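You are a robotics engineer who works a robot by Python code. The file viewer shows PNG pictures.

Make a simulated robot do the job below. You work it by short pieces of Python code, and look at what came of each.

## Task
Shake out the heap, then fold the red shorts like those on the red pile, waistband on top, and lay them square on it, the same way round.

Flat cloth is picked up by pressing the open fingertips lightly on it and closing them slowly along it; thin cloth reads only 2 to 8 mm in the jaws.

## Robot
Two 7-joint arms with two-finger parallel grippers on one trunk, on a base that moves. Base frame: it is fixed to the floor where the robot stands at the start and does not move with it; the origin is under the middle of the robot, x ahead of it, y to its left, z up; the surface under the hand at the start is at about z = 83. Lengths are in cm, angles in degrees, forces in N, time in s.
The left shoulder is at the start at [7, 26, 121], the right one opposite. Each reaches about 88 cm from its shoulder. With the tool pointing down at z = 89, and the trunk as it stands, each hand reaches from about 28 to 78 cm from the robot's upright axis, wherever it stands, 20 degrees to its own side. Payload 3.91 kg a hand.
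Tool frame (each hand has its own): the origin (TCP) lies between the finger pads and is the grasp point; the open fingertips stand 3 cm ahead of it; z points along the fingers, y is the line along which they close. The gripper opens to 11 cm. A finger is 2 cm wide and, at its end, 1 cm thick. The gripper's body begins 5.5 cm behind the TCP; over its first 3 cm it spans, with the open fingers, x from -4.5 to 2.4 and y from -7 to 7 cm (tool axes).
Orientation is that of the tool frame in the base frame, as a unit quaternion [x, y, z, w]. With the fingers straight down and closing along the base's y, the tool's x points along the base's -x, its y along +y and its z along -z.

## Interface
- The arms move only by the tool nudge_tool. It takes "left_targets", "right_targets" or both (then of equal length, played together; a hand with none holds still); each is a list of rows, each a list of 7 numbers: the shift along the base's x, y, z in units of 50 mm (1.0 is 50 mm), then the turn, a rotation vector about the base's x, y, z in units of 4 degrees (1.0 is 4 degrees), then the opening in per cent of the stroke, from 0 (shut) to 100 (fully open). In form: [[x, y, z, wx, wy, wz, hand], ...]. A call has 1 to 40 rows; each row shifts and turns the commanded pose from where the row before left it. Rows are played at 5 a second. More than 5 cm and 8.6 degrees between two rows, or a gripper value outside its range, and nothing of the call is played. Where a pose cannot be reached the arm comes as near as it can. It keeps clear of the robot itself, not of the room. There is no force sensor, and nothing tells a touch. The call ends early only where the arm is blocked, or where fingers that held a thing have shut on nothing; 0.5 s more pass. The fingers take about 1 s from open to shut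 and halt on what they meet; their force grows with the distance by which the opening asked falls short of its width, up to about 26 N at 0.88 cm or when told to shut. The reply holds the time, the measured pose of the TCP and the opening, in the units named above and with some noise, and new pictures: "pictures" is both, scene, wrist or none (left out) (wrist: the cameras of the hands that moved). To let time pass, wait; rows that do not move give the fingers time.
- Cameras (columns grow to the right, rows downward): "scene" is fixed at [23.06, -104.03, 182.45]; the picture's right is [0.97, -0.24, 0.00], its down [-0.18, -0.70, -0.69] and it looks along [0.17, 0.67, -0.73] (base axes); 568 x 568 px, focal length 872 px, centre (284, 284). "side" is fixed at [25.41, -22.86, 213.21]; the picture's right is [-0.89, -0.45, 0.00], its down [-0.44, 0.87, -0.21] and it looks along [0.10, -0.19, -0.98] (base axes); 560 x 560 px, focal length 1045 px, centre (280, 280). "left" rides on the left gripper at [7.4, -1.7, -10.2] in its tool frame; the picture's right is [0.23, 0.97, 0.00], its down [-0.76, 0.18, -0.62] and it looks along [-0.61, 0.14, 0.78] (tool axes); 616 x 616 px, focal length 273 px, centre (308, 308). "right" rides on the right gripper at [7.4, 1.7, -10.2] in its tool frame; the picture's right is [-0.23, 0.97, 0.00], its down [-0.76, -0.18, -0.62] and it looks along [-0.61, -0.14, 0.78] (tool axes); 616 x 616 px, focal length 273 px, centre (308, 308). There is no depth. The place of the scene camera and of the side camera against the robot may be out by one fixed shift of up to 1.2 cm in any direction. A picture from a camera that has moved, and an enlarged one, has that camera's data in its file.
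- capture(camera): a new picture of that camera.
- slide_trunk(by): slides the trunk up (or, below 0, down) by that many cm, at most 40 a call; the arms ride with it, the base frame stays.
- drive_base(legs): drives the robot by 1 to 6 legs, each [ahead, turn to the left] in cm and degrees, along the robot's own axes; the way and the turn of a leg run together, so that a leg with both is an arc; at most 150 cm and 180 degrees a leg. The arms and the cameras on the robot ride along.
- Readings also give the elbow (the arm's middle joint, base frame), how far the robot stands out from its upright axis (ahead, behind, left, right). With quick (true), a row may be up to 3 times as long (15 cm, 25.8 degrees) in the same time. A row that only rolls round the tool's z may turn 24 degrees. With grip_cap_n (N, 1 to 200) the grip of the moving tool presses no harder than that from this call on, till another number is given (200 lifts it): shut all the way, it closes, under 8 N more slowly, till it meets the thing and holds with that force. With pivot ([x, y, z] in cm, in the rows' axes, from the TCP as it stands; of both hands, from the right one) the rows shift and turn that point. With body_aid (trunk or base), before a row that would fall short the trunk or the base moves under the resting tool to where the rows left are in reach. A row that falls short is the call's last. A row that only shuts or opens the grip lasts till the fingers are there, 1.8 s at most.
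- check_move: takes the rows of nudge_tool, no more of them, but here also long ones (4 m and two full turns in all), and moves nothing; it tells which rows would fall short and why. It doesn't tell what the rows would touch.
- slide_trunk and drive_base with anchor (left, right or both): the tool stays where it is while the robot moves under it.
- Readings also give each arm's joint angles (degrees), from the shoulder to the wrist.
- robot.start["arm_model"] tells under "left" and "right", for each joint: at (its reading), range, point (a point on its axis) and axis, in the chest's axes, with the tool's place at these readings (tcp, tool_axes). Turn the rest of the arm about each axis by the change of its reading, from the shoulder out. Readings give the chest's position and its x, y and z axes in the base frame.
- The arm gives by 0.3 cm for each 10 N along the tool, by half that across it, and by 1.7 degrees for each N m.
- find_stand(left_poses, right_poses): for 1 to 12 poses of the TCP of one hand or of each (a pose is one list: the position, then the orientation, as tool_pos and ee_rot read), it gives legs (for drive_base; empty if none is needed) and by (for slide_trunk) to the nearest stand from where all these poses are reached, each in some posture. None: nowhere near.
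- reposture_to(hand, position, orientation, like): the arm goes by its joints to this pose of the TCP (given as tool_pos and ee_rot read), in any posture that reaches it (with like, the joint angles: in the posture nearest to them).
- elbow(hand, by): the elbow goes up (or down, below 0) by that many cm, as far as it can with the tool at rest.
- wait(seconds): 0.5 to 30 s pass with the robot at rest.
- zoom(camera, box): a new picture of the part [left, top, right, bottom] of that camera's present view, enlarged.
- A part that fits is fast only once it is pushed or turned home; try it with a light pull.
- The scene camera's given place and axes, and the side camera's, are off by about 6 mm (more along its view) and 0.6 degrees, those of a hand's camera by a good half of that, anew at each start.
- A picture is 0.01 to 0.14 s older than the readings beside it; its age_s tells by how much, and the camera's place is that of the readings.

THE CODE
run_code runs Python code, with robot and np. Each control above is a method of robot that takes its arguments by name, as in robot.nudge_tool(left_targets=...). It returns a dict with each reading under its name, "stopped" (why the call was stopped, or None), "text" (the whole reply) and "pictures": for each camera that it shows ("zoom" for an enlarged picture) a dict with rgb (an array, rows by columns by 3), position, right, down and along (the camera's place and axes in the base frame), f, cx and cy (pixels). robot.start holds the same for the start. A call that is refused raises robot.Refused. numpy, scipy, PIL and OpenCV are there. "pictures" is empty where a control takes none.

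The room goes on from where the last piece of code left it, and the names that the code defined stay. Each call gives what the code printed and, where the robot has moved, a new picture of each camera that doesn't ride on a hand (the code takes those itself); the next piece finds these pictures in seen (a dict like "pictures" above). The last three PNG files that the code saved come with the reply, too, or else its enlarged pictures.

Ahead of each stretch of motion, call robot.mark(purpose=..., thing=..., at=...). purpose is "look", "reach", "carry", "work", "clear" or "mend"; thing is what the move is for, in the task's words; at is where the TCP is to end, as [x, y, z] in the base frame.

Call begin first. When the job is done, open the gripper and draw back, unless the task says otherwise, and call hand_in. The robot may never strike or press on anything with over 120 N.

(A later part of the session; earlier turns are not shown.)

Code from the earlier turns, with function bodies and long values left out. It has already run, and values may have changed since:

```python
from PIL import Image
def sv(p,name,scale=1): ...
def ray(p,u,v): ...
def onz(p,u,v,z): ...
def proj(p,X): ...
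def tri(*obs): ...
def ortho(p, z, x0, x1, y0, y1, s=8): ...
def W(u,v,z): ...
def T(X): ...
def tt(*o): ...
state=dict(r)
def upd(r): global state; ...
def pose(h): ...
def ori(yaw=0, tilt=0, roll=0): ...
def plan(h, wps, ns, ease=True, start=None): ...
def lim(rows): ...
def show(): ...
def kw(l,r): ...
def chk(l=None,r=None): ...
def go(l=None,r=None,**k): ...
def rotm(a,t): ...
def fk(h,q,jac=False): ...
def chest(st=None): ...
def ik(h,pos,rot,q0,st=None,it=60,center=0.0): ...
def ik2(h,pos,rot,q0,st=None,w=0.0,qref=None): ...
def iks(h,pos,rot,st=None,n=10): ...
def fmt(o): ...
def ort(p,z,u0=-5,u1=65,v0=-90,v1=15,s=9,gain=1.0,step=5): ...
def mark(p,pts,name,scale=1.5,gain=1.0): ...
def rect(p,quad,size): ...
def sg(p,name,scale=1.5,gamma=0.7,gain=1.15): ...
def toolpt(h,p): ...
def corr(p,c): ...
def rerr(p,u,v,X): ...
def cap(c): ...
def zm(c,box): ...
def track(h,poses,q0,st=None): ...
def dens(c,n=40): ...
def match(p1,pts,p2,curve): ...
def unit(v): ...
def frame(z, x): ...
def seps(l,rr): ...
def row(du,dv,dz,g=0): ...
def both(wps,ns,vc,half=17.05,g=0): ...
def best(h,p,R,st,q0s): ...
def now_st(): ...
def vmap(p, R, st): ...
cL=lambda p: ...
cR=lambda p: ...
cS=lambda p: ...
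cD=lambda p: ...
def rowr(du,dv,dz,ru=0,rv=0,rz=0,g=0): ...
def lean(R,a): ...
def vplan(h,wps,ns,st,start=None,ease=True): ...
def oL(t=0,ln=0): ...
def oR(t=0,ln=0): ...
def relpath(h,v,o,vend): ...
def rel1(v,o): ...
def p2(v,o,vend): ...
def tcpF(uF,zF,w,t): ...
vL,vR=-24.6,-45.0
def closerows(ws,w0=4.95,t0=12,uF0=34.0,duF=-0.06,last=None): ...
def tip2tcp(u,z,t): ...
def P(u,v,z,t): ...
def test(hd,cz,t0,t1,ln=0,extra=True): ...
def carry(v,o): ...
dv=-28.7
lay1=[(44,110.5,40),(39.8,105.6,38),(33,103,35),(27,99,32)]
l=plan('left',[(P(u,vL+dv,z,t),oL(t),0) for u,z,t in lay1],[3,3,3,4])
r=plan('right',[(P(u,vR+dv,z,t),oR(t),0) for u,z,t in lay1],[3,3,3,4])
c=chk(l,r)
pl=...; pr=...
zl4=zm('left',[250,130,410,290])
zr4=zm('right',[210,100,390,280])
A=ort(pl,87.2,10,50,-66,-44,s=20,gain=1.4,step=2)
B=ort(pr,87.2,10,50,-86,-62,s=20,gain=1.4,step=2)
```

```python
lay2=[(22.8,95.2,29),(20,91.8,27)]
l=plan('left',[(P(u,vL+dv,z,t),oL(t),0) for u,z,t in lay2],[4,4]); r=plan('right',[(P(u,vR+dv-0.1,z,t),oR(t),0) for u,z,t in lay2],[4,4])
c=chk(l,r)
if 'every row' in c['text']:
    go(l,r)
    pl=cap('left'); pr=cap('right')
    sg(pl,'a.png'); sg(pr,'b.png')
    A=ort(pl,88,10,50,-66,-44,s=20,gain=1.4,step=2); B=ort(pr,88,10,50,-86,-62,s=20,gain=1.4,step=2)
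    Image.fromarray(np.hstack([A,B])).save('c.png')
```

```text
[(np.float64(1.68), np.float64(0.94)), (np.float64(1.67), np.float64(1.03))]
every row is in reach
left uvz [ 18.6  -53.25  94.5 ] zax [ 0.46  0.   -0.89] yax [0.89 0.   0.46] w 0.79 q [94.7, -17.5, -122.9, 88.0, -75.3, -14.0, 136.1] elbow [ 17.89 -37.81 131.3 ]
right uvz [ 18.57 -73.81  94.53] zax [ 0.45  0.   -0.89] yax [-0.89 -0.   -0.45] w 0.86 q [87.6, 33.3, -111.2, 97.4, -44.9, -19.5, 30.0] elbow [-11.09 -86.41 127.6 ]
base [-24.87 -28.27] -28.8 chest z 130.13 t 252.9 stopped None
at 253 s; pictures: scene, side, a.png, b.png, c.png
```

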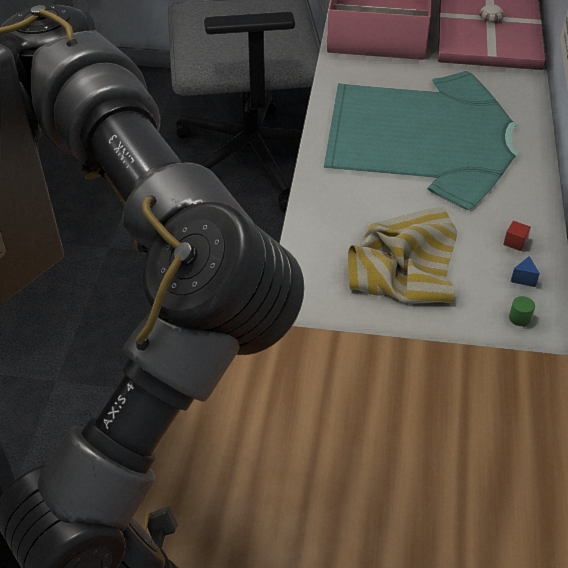

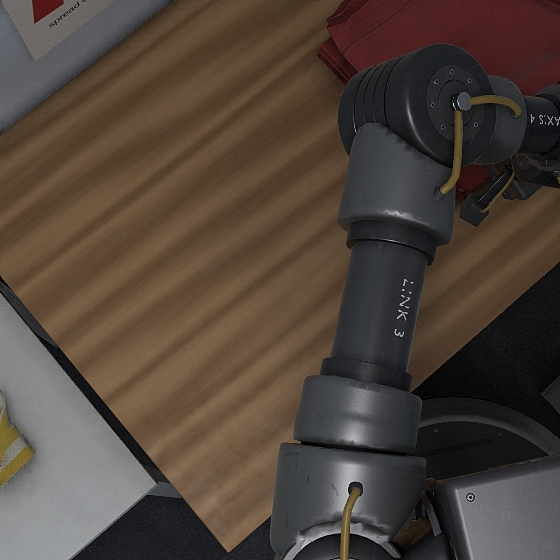

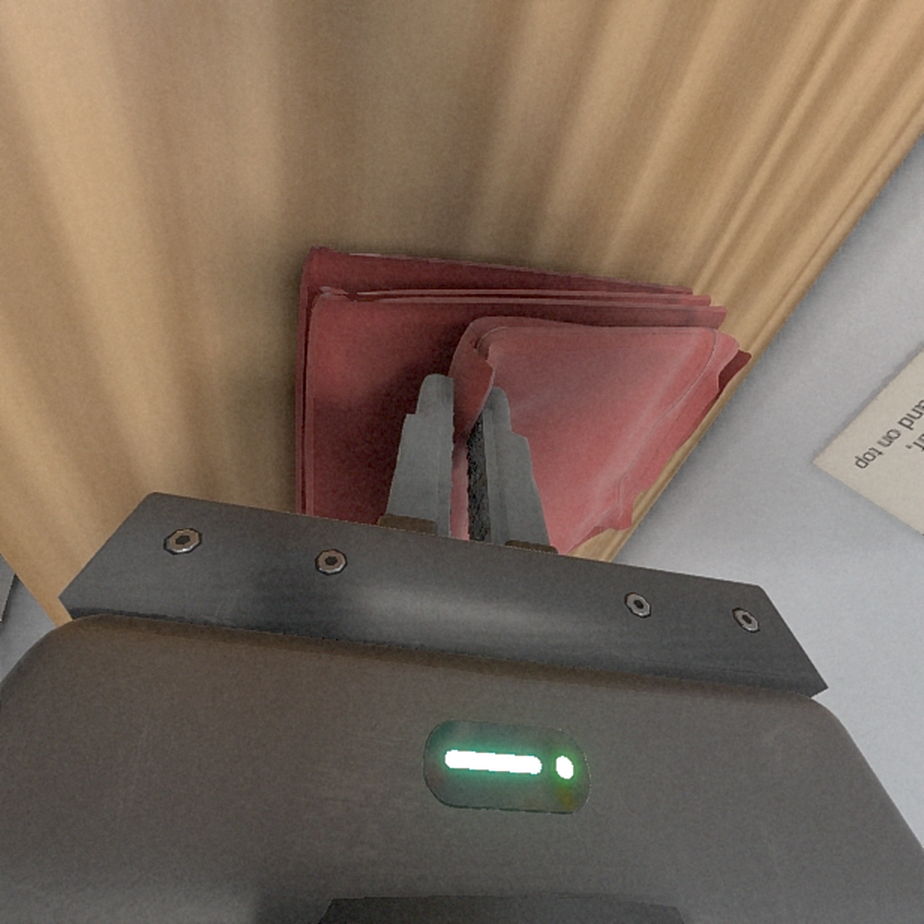

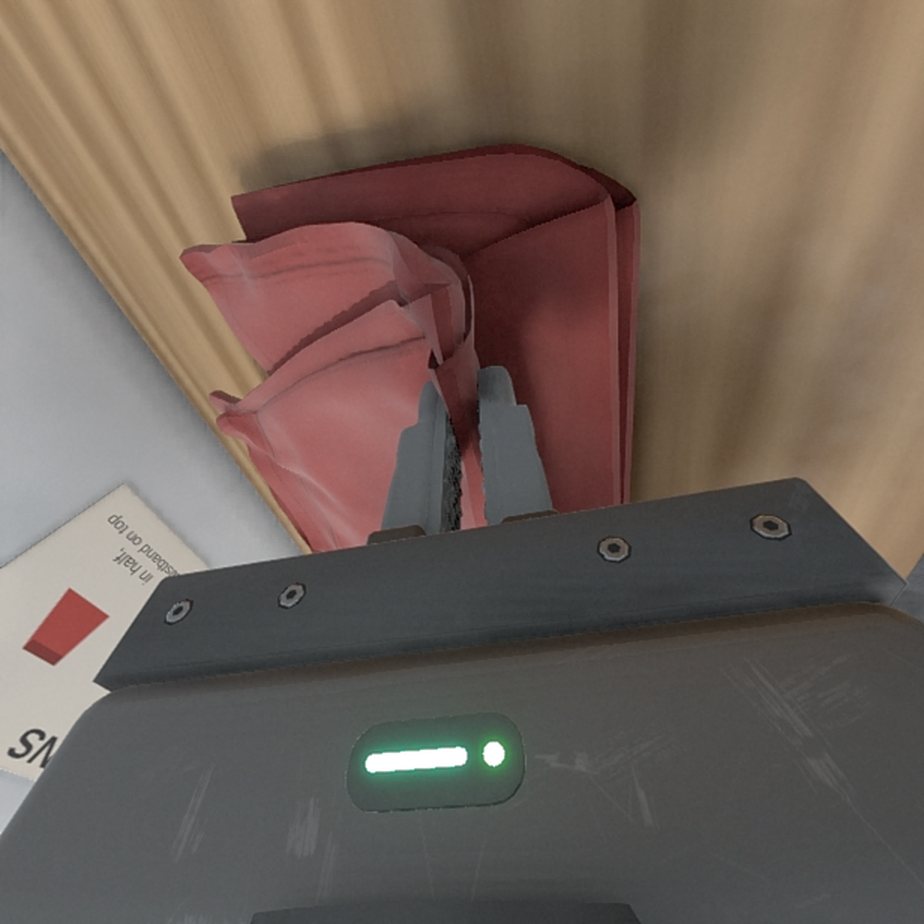

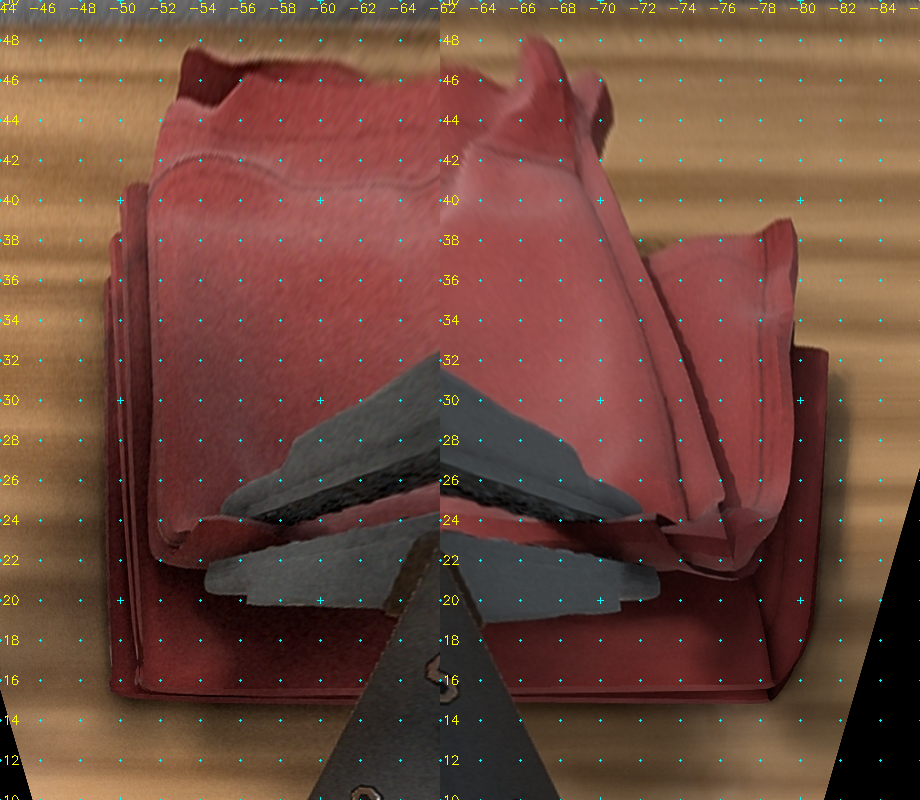

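```python
z=zm('side',[295,0,415,120]); sg(z,'a.png',scale=1.6)
Image.fromarray(ort(z,87.6,30,52,-64,-44,s=40,gain=1.7,step=2)).save('b.png')
zl4=zm('left',[400,170,520,290]); sg(zl4,'c.png',scale=1.4,gamma=0.8,gain=1.2)
```

```text
at 253 s; pictures: a.png, b.png, c.png
```

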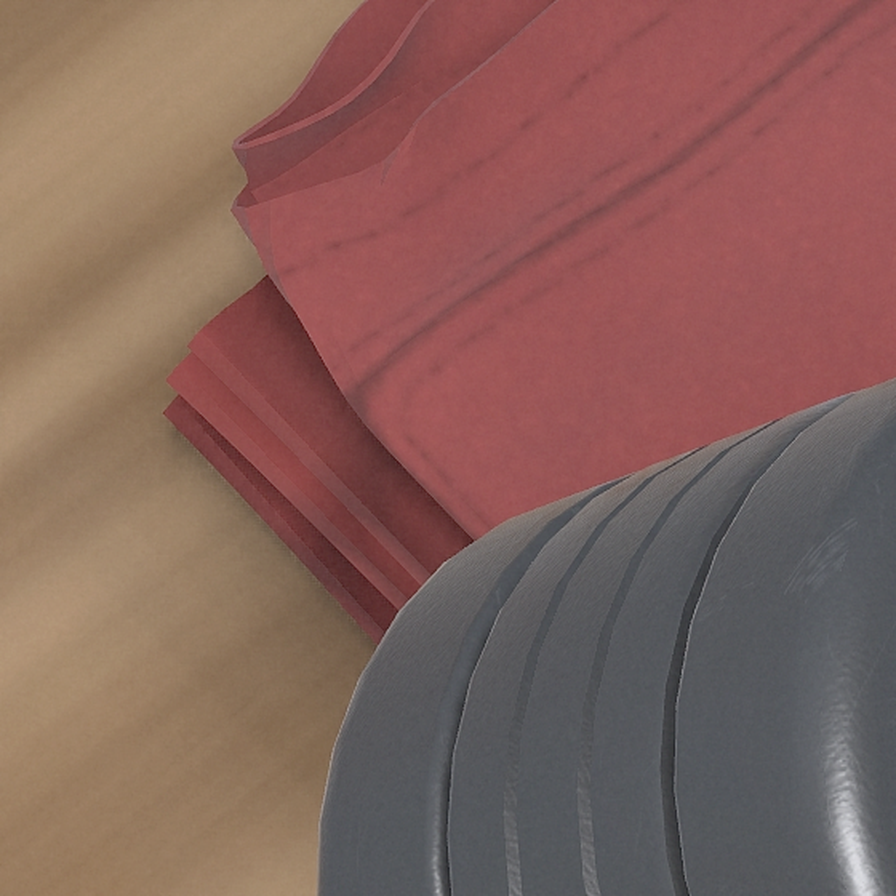

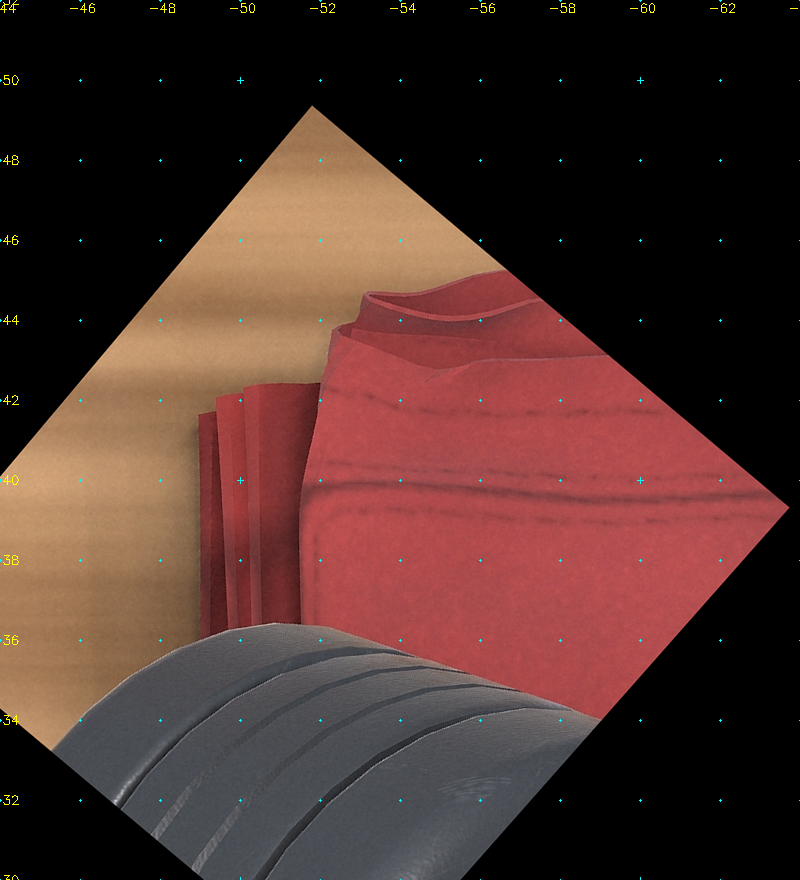

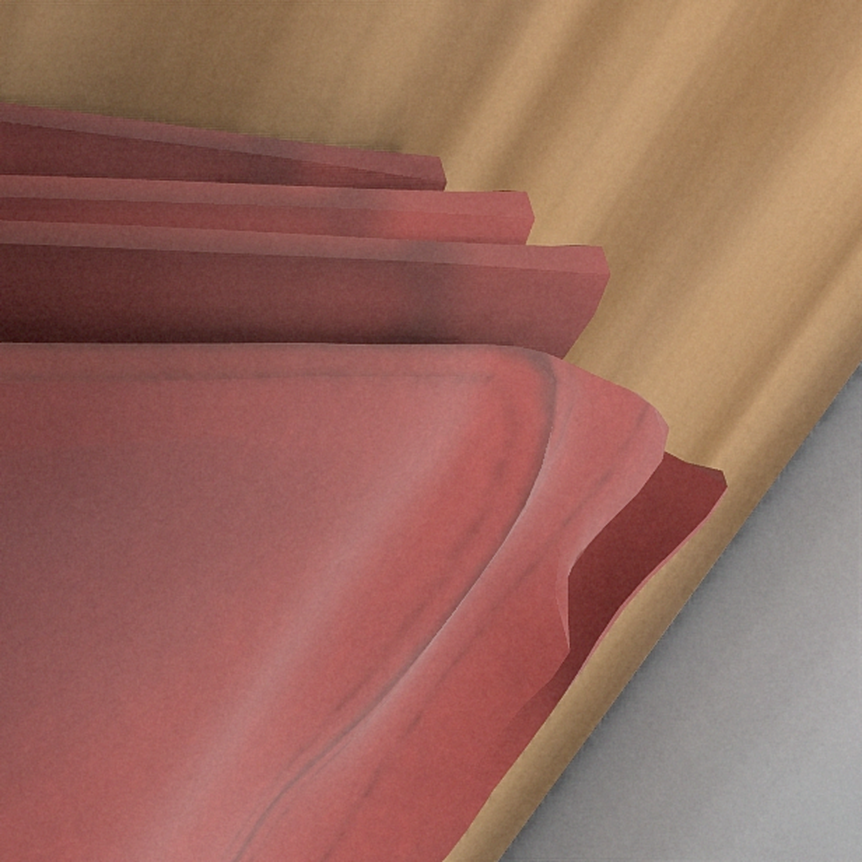

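```python
lay3=[(18.3,90.5,26),(17.4,89.3,25)]
l=plan('left',[(P(u,vL+dv+0.25,z,t),oL(t),0) for u,z,t in lay3],[3,3]); r=plan('right',[(P(u,vR+dv+0.0,z,t),oR(t),0) for u,z,t in lay3],[3,3])
c=chk(l,r)
if 'every row' in c['text']:
    go(l,r)
    pl=cap('left'); pr=cap('right')
    sg(pl,'a.png'); sg(pr,'b.png')
    z=zm('side',[295,0,445,150])
    Image.fromarray(ort(z,87.6,26,50,-68,-44,s=36,gain=1.7,step=2)).save('c.png')
print(T(P(17.4,vL+dv,89.3,25)))
```

```text
[(np.float64(0.83), np.float64(0.66)), (np.float64(0.83), np.float64(0.44))]
every row is in reach
left uvz [ 16.18 -53.03  92.07] zax [ 0.42 -0.01 -0.91] yax [ 0.91 -0.    0.42] w 0.79 q [92.0, -18.8, -124.1, 88.3, -73.5, -14.7, 137.5] elbow [ 17.23 -38.31 129.7 ]
right uvz [ 16.17 -73.67  92.08] zax [ 0.42  0.01 -0.91] yax [-0.91  0.   -0.42] w 0.88 q [85.9, 34.6, -113.6, 99.4, -43.0, -20.9, 29.9] elbow [-11.88 -86.86 126.6 ]
base [-24.87 -28.27] -28.8 chest z 130.17 t 254.6 stopped None
[ 16.13 -53.3   92.02]
at 255 s; pictures: scene, side, a.png, b.png, c.png
```

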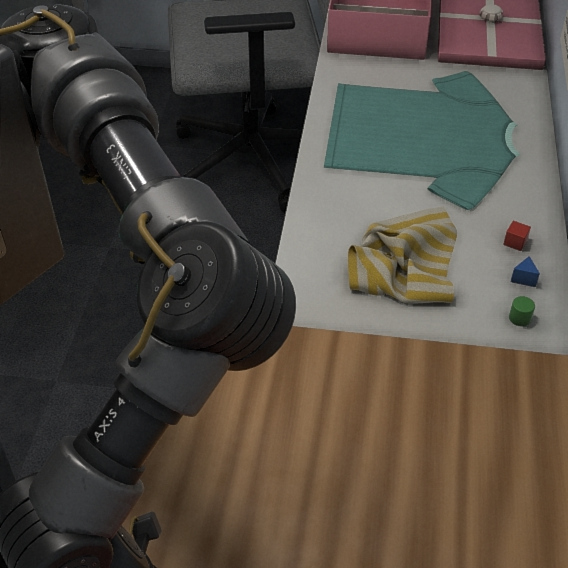

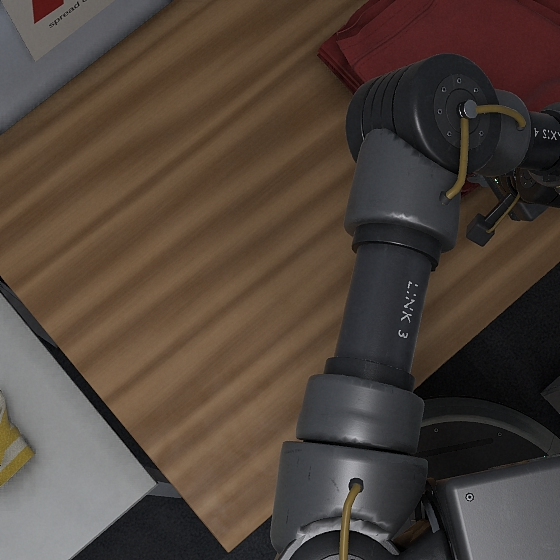

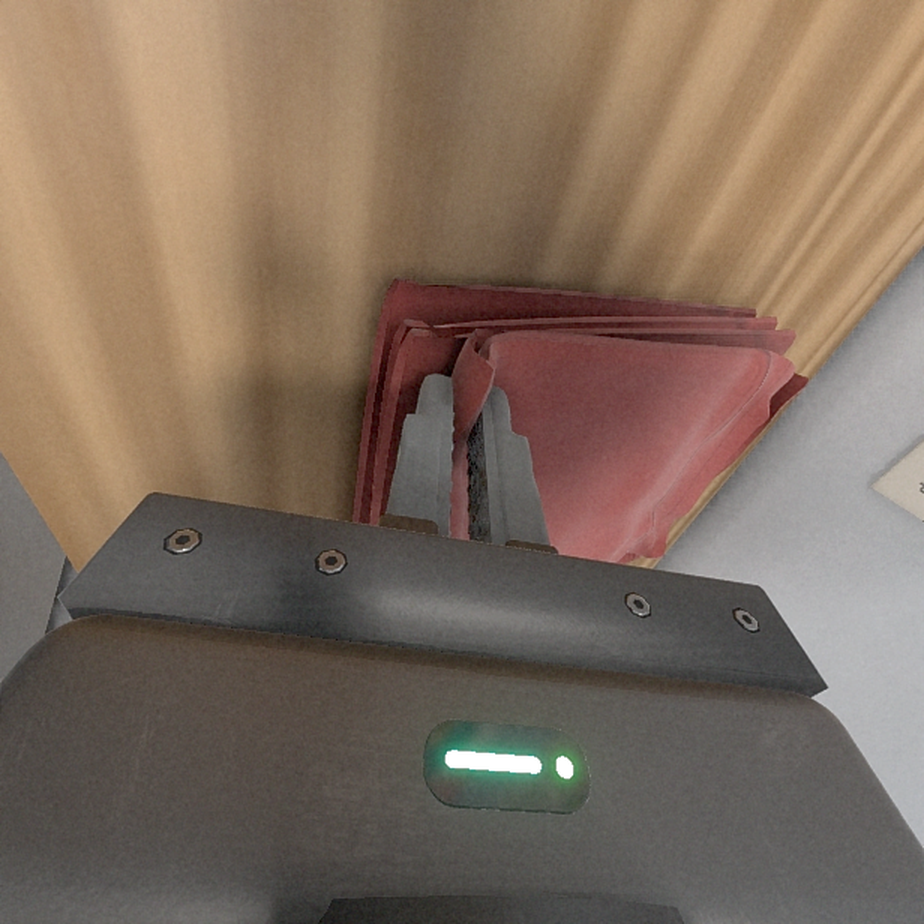

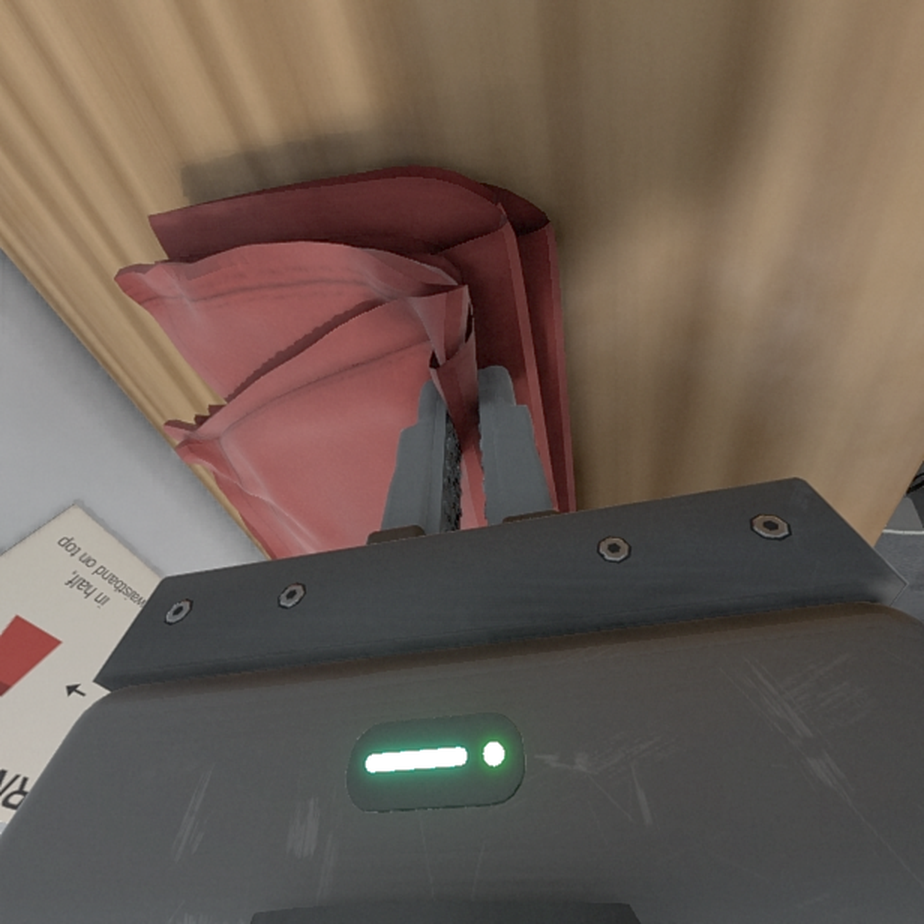

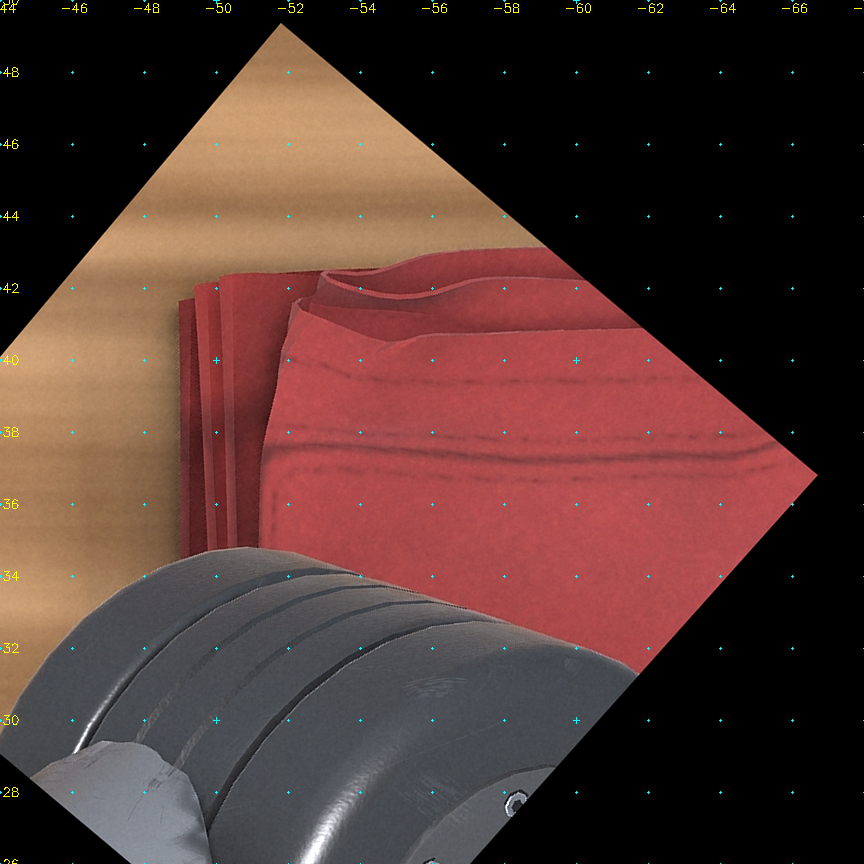

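```python
robot.mark(purpose='clear',thing='let go of the red shorts on the pile',at=[float(x) for x in W(15.3,-63.4,92.7)])
rows=[row(-0.15,0,0.1,14),row(-0.2,0,0.15,22),row(-0.2,0,0.15,30),row(-0.2,0,0.15,38),row(-0.1,0,0.1,42)]
c=chk(rows,rows)
if 'every row' in c['text']:
    go(rows,rows)
    pl=cap('left'); pr=cap('right')
    zl4=zm('left',[200,160,420,380]); zr4=zm('right',[196,140,416,360])
    sg(zl4,'a.png',scale=1.5,gamma=0.8,gain=1.2); sg(zr4,'b.png',scale=1.5,gamma=0.8,gain=1.2)
```

```text
[(np.float64(0.25), np.float64(0.0)), (np.float64(0.25), np.float64(0.0))]
every row is in reach
left uvz [ 15.34 -53.03  92.68] zax [ 0.42 -0.01 -0.91] yax [ 0.91 -0.    0.42] w 4.57 q [92.6, -19.1, -123.0, 89.6, -74.4, -14.3, 138.8] elbow [ 17.   -38.52 130.1 ]
right uvz [ 15.32 -73.64  92.63] zax [ 0.42  0.01 -0.91] yax [-0.91  0.   -0.42] w 4.61 q [86.5, 35.8, -113.5, 101.7, -43.6, -21.6, 30.6] elbow [-12.57 -87.27 127.  ]
base [-24.87 -28.27] -28.8 chest z 130.16 t 256.4 stopped None
at 256 s; pictures: scene, side, a.png, b.png
```

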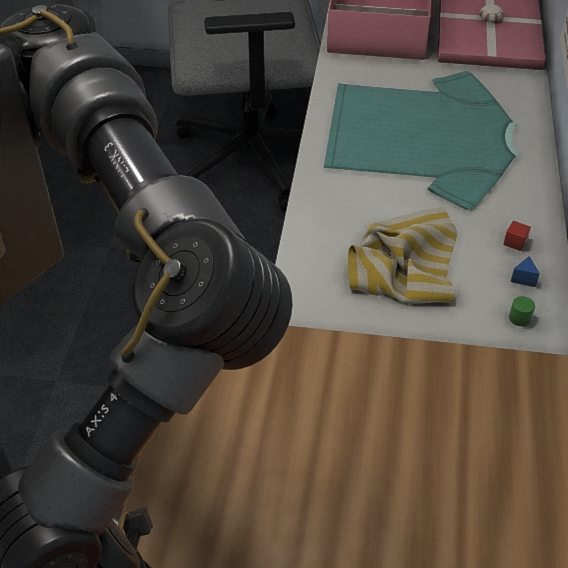

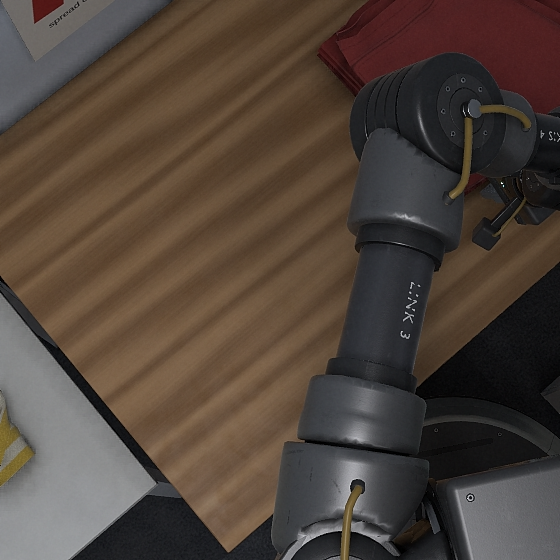

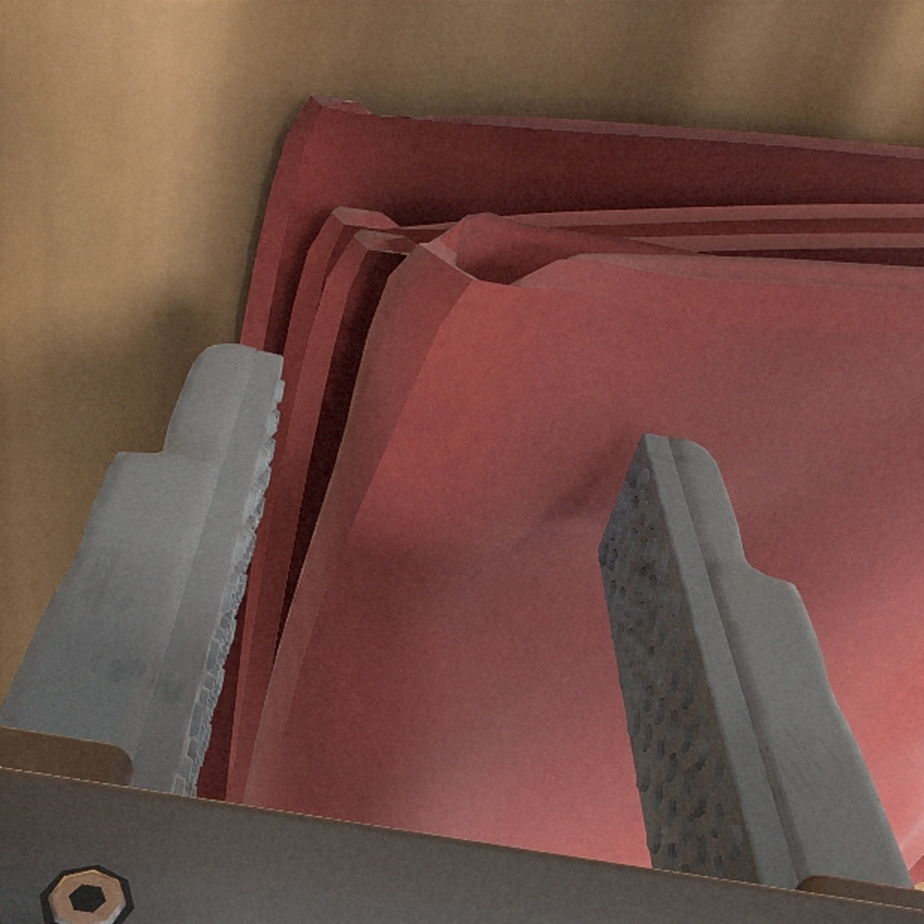

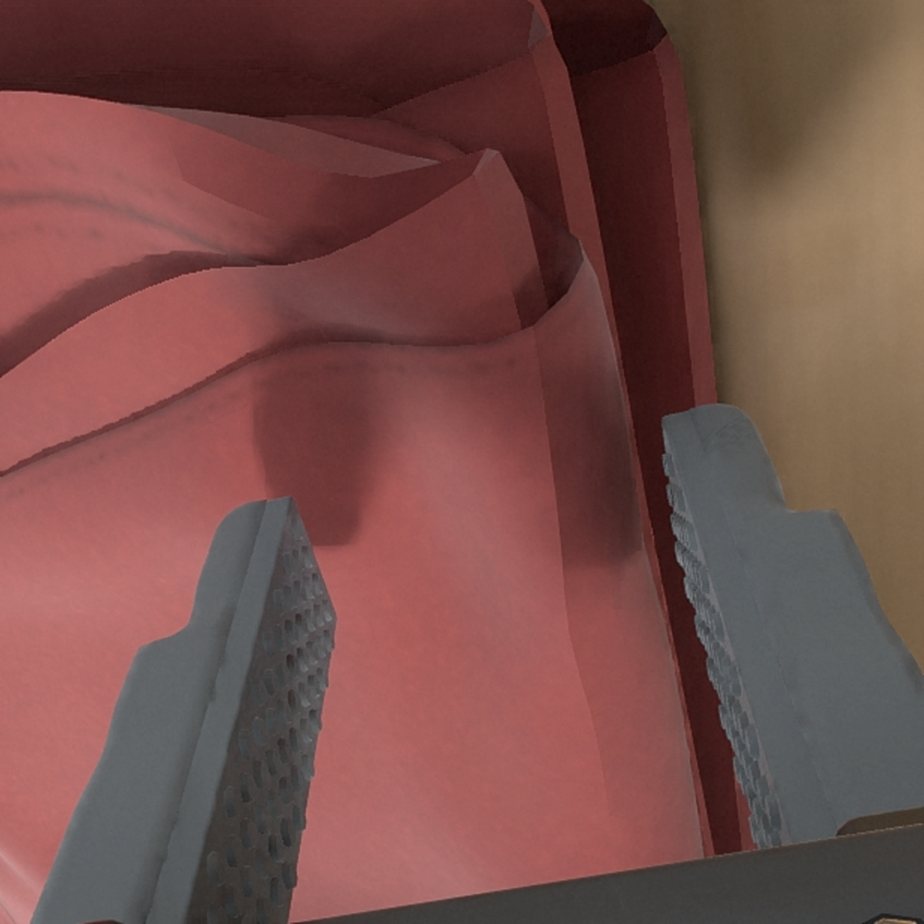

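```python
l=plan('left',[(W(14.5,-52.8,97.5),oL(24),50),(W(18,-44,107),oL(16),65),(W(24,-26,110),oL(12),80)],[3,4,7])
r=plan('right',[(W(14.5,-73.6,97.5),oR(24),50),(W(15,-73.5,106),oR(20),65),(W(16,-73,113),oR(16),80)],[3,4,7])
c=chk(l,r)
if 'every row' in c['text']:
    robot.mark(purpose='clear',thing='draw back from the red pile',at=[float(x) for x in W(16,-73,113)])
    go(l,r)
    pl=cap('left'); pr=cap('right')
    sg(pr,'a.png')
    z=zm('side',[300,0,560,260])
    Image.fromarray(ort(z,87.8,10,48,-86,-44,s=24,gain=1.7,step=2)).save('b.png')
    Image.fromarray(ort(pr,87.8,10,48,-86,-44,s=24,gain=1.4,step=2)).save('c.png')
```

```text
[(np.float64(4.52), np.float64(2.24)), (np.float64(2.6), np.float64(1.12))]
every row is in reach
left uvz [ 23.95 -25.96 109.92] zax [ 0.21  0.   -0.98] yax [ 0.98 -0.    0.21] w 8.78 q [122.5, 31.5, -122.1, 137.6, -68.6, -0.4, 128.5] elbow [ 27.46  -7.3  146.8 ]
right uvz [ 16.07 -72.91 113.03] zax [ 0.28 -0.01 -0.96] yax [-0.96 -0.   -0.28] w 8.8 q [111.1, 31.0, -106.9, 103.2, -68.8, 4.8, 44.5] elbow [-11.4  -84.69 141.5 ]
base [-24.87 -28.27] -28.8 chest z 130.11 t 260.4 stopped None
at 260 s; pictures: scene, side, a.png, b.png, c.png
```

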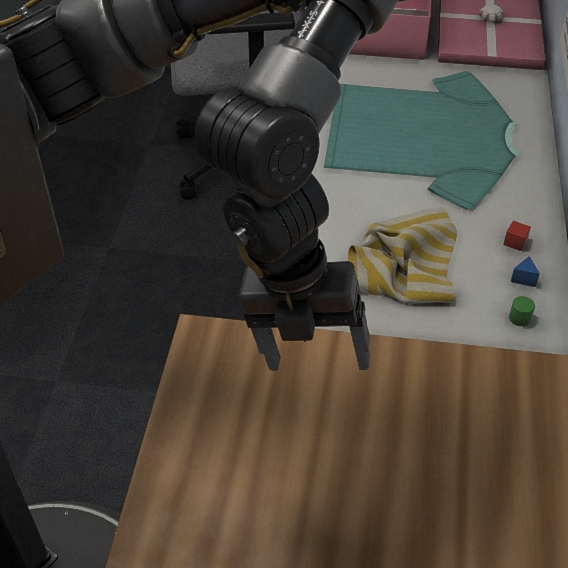

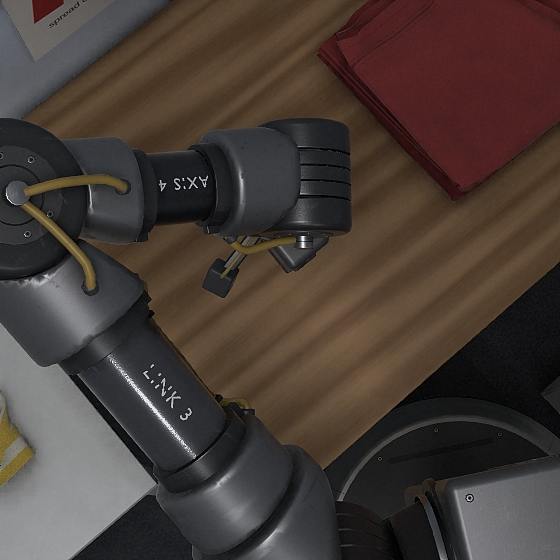

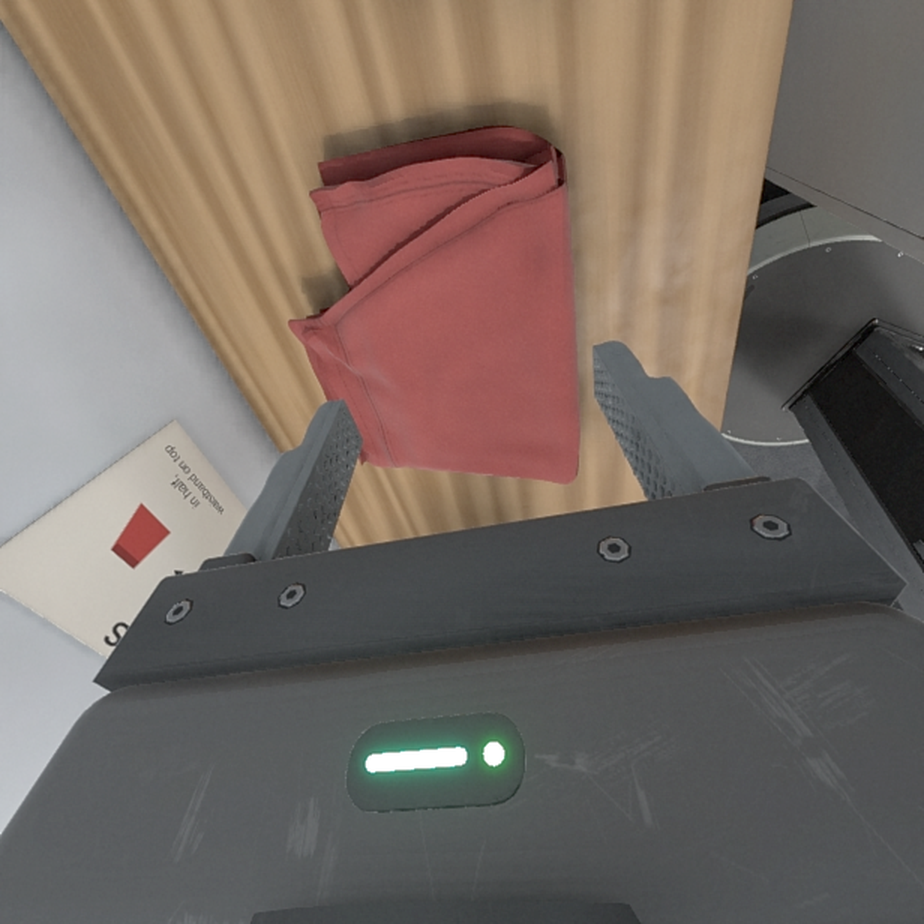

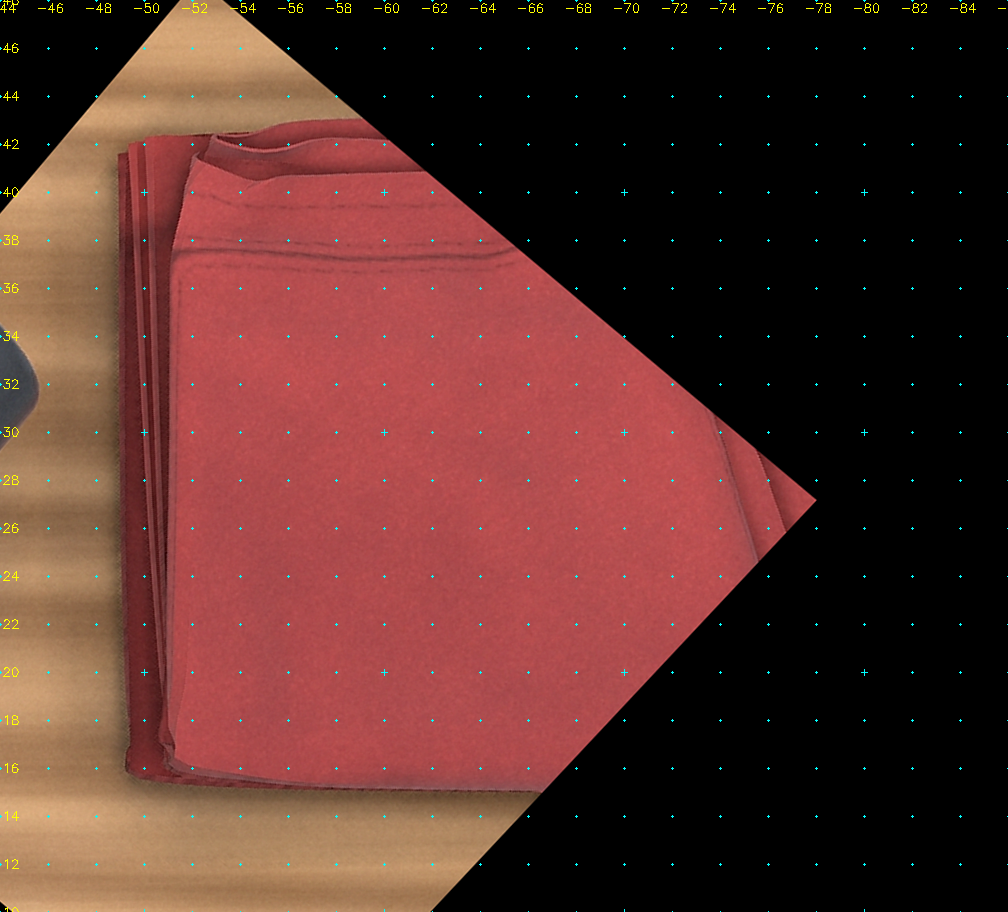

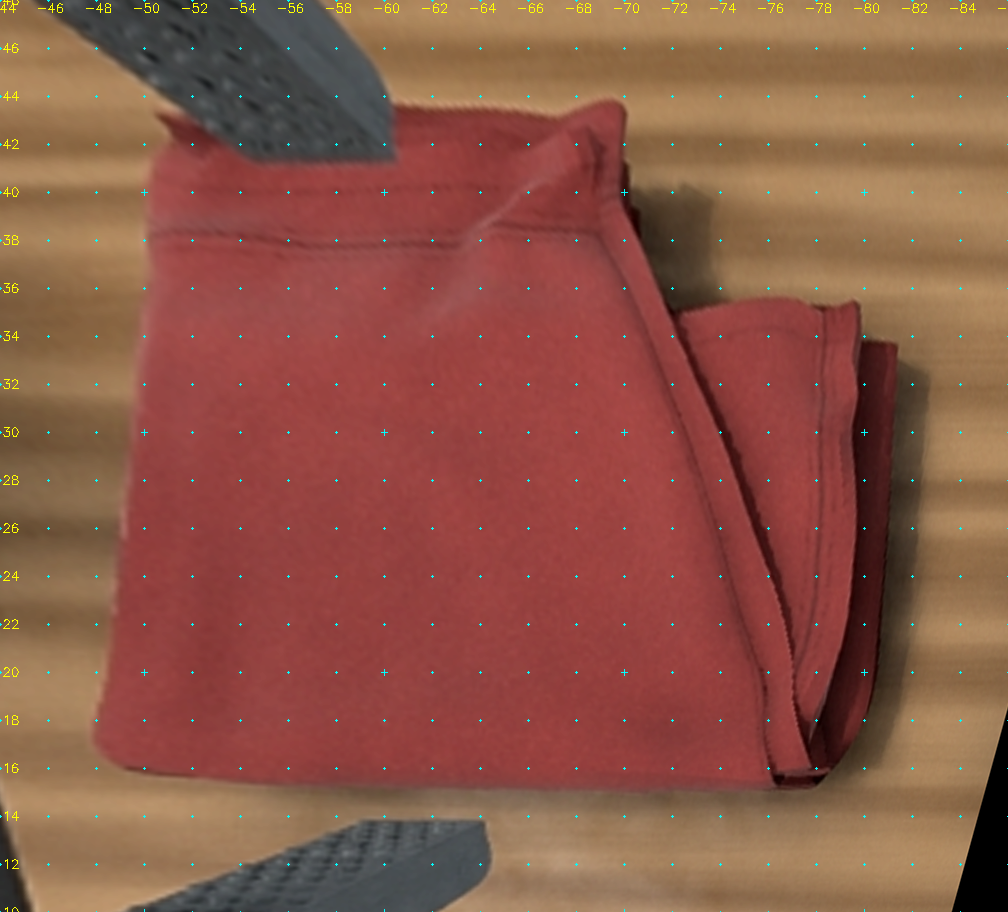

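```python
zr4=zm('right',[170,70,420,330]); sg(zr4,'a.png',scale=1.6,gamma=0.8,gain=1.15)
sg(cap('left'),'b.png')
z=zm('side',[300,0,560,260]); sg(z,'c.png',scale=1.7)
print(state['t'],state['left_width'],state['right_width'])
```

```text
260.4 8.78 8.8
at 260 s; pictures: a.png, b.png, c.png
```

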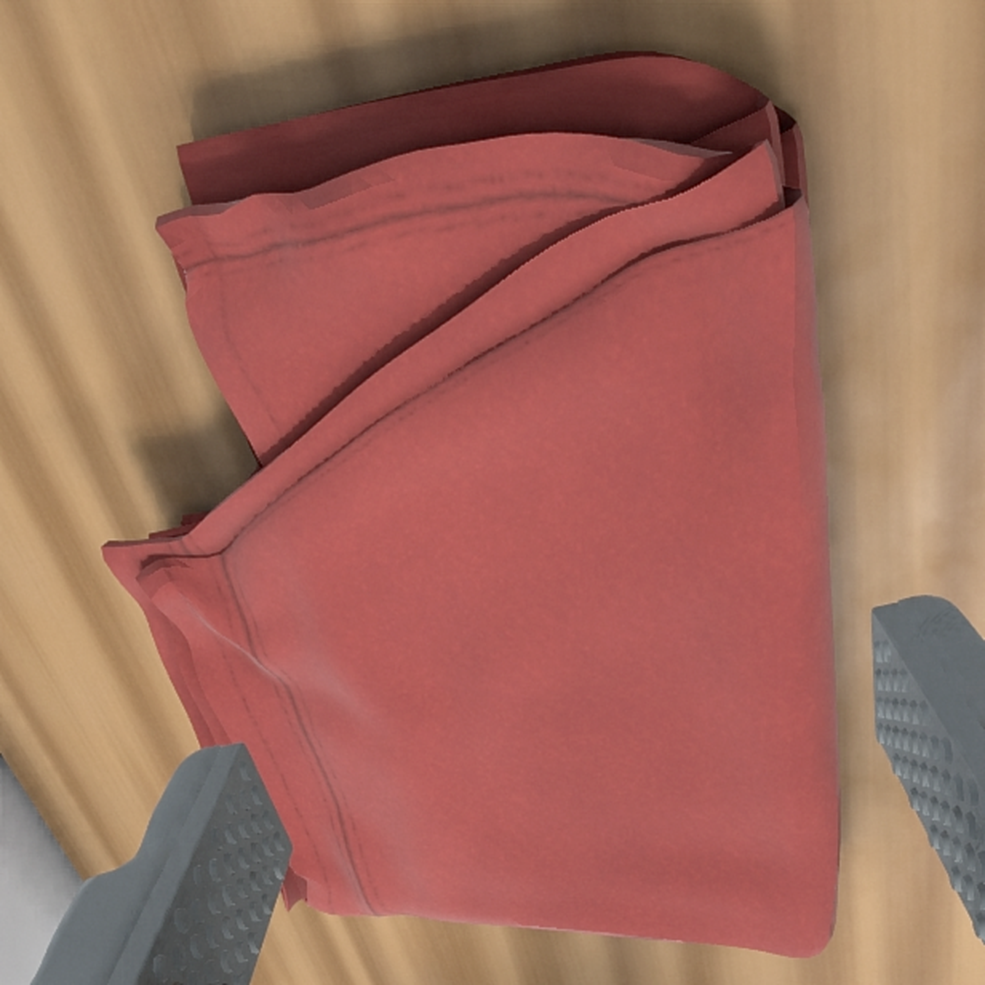

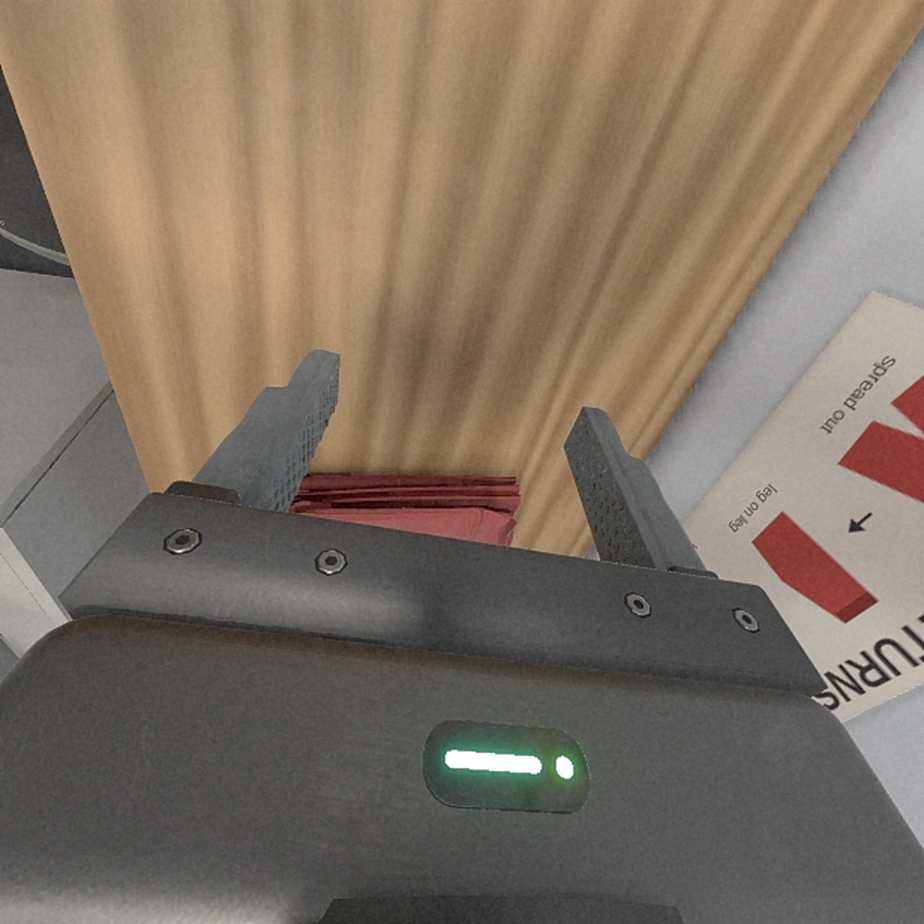

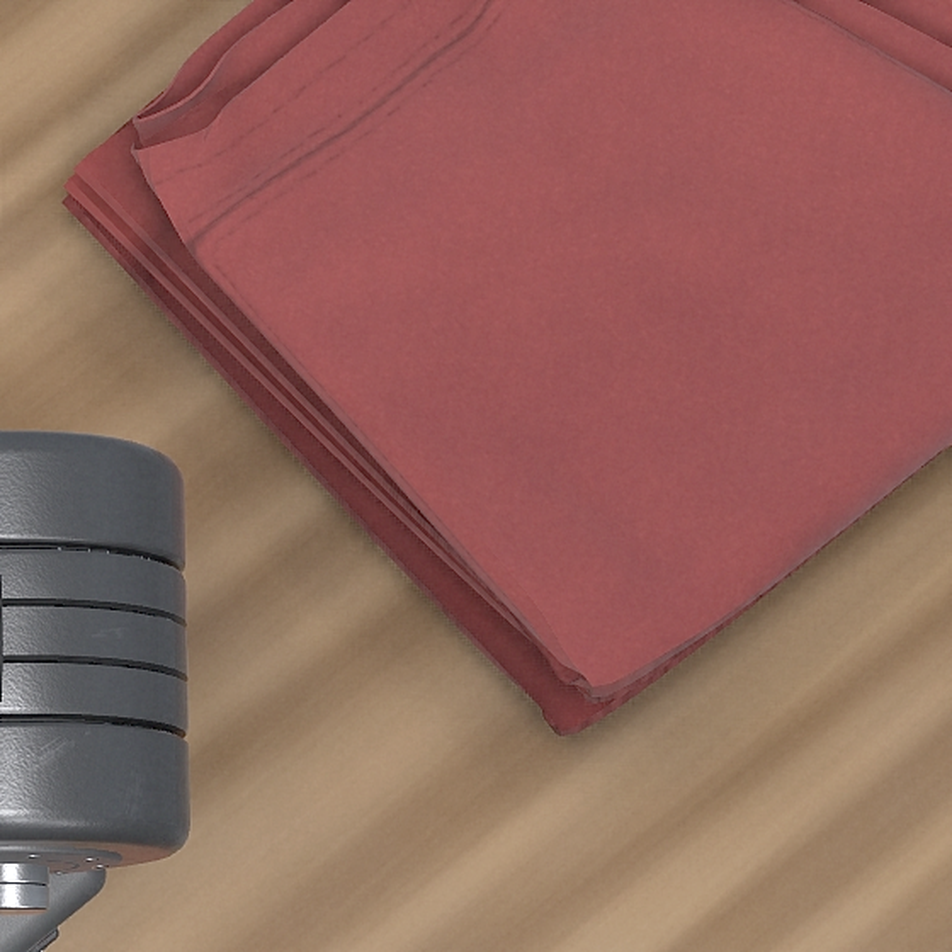

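Request:
hand_in()

```text
Handed in.
```

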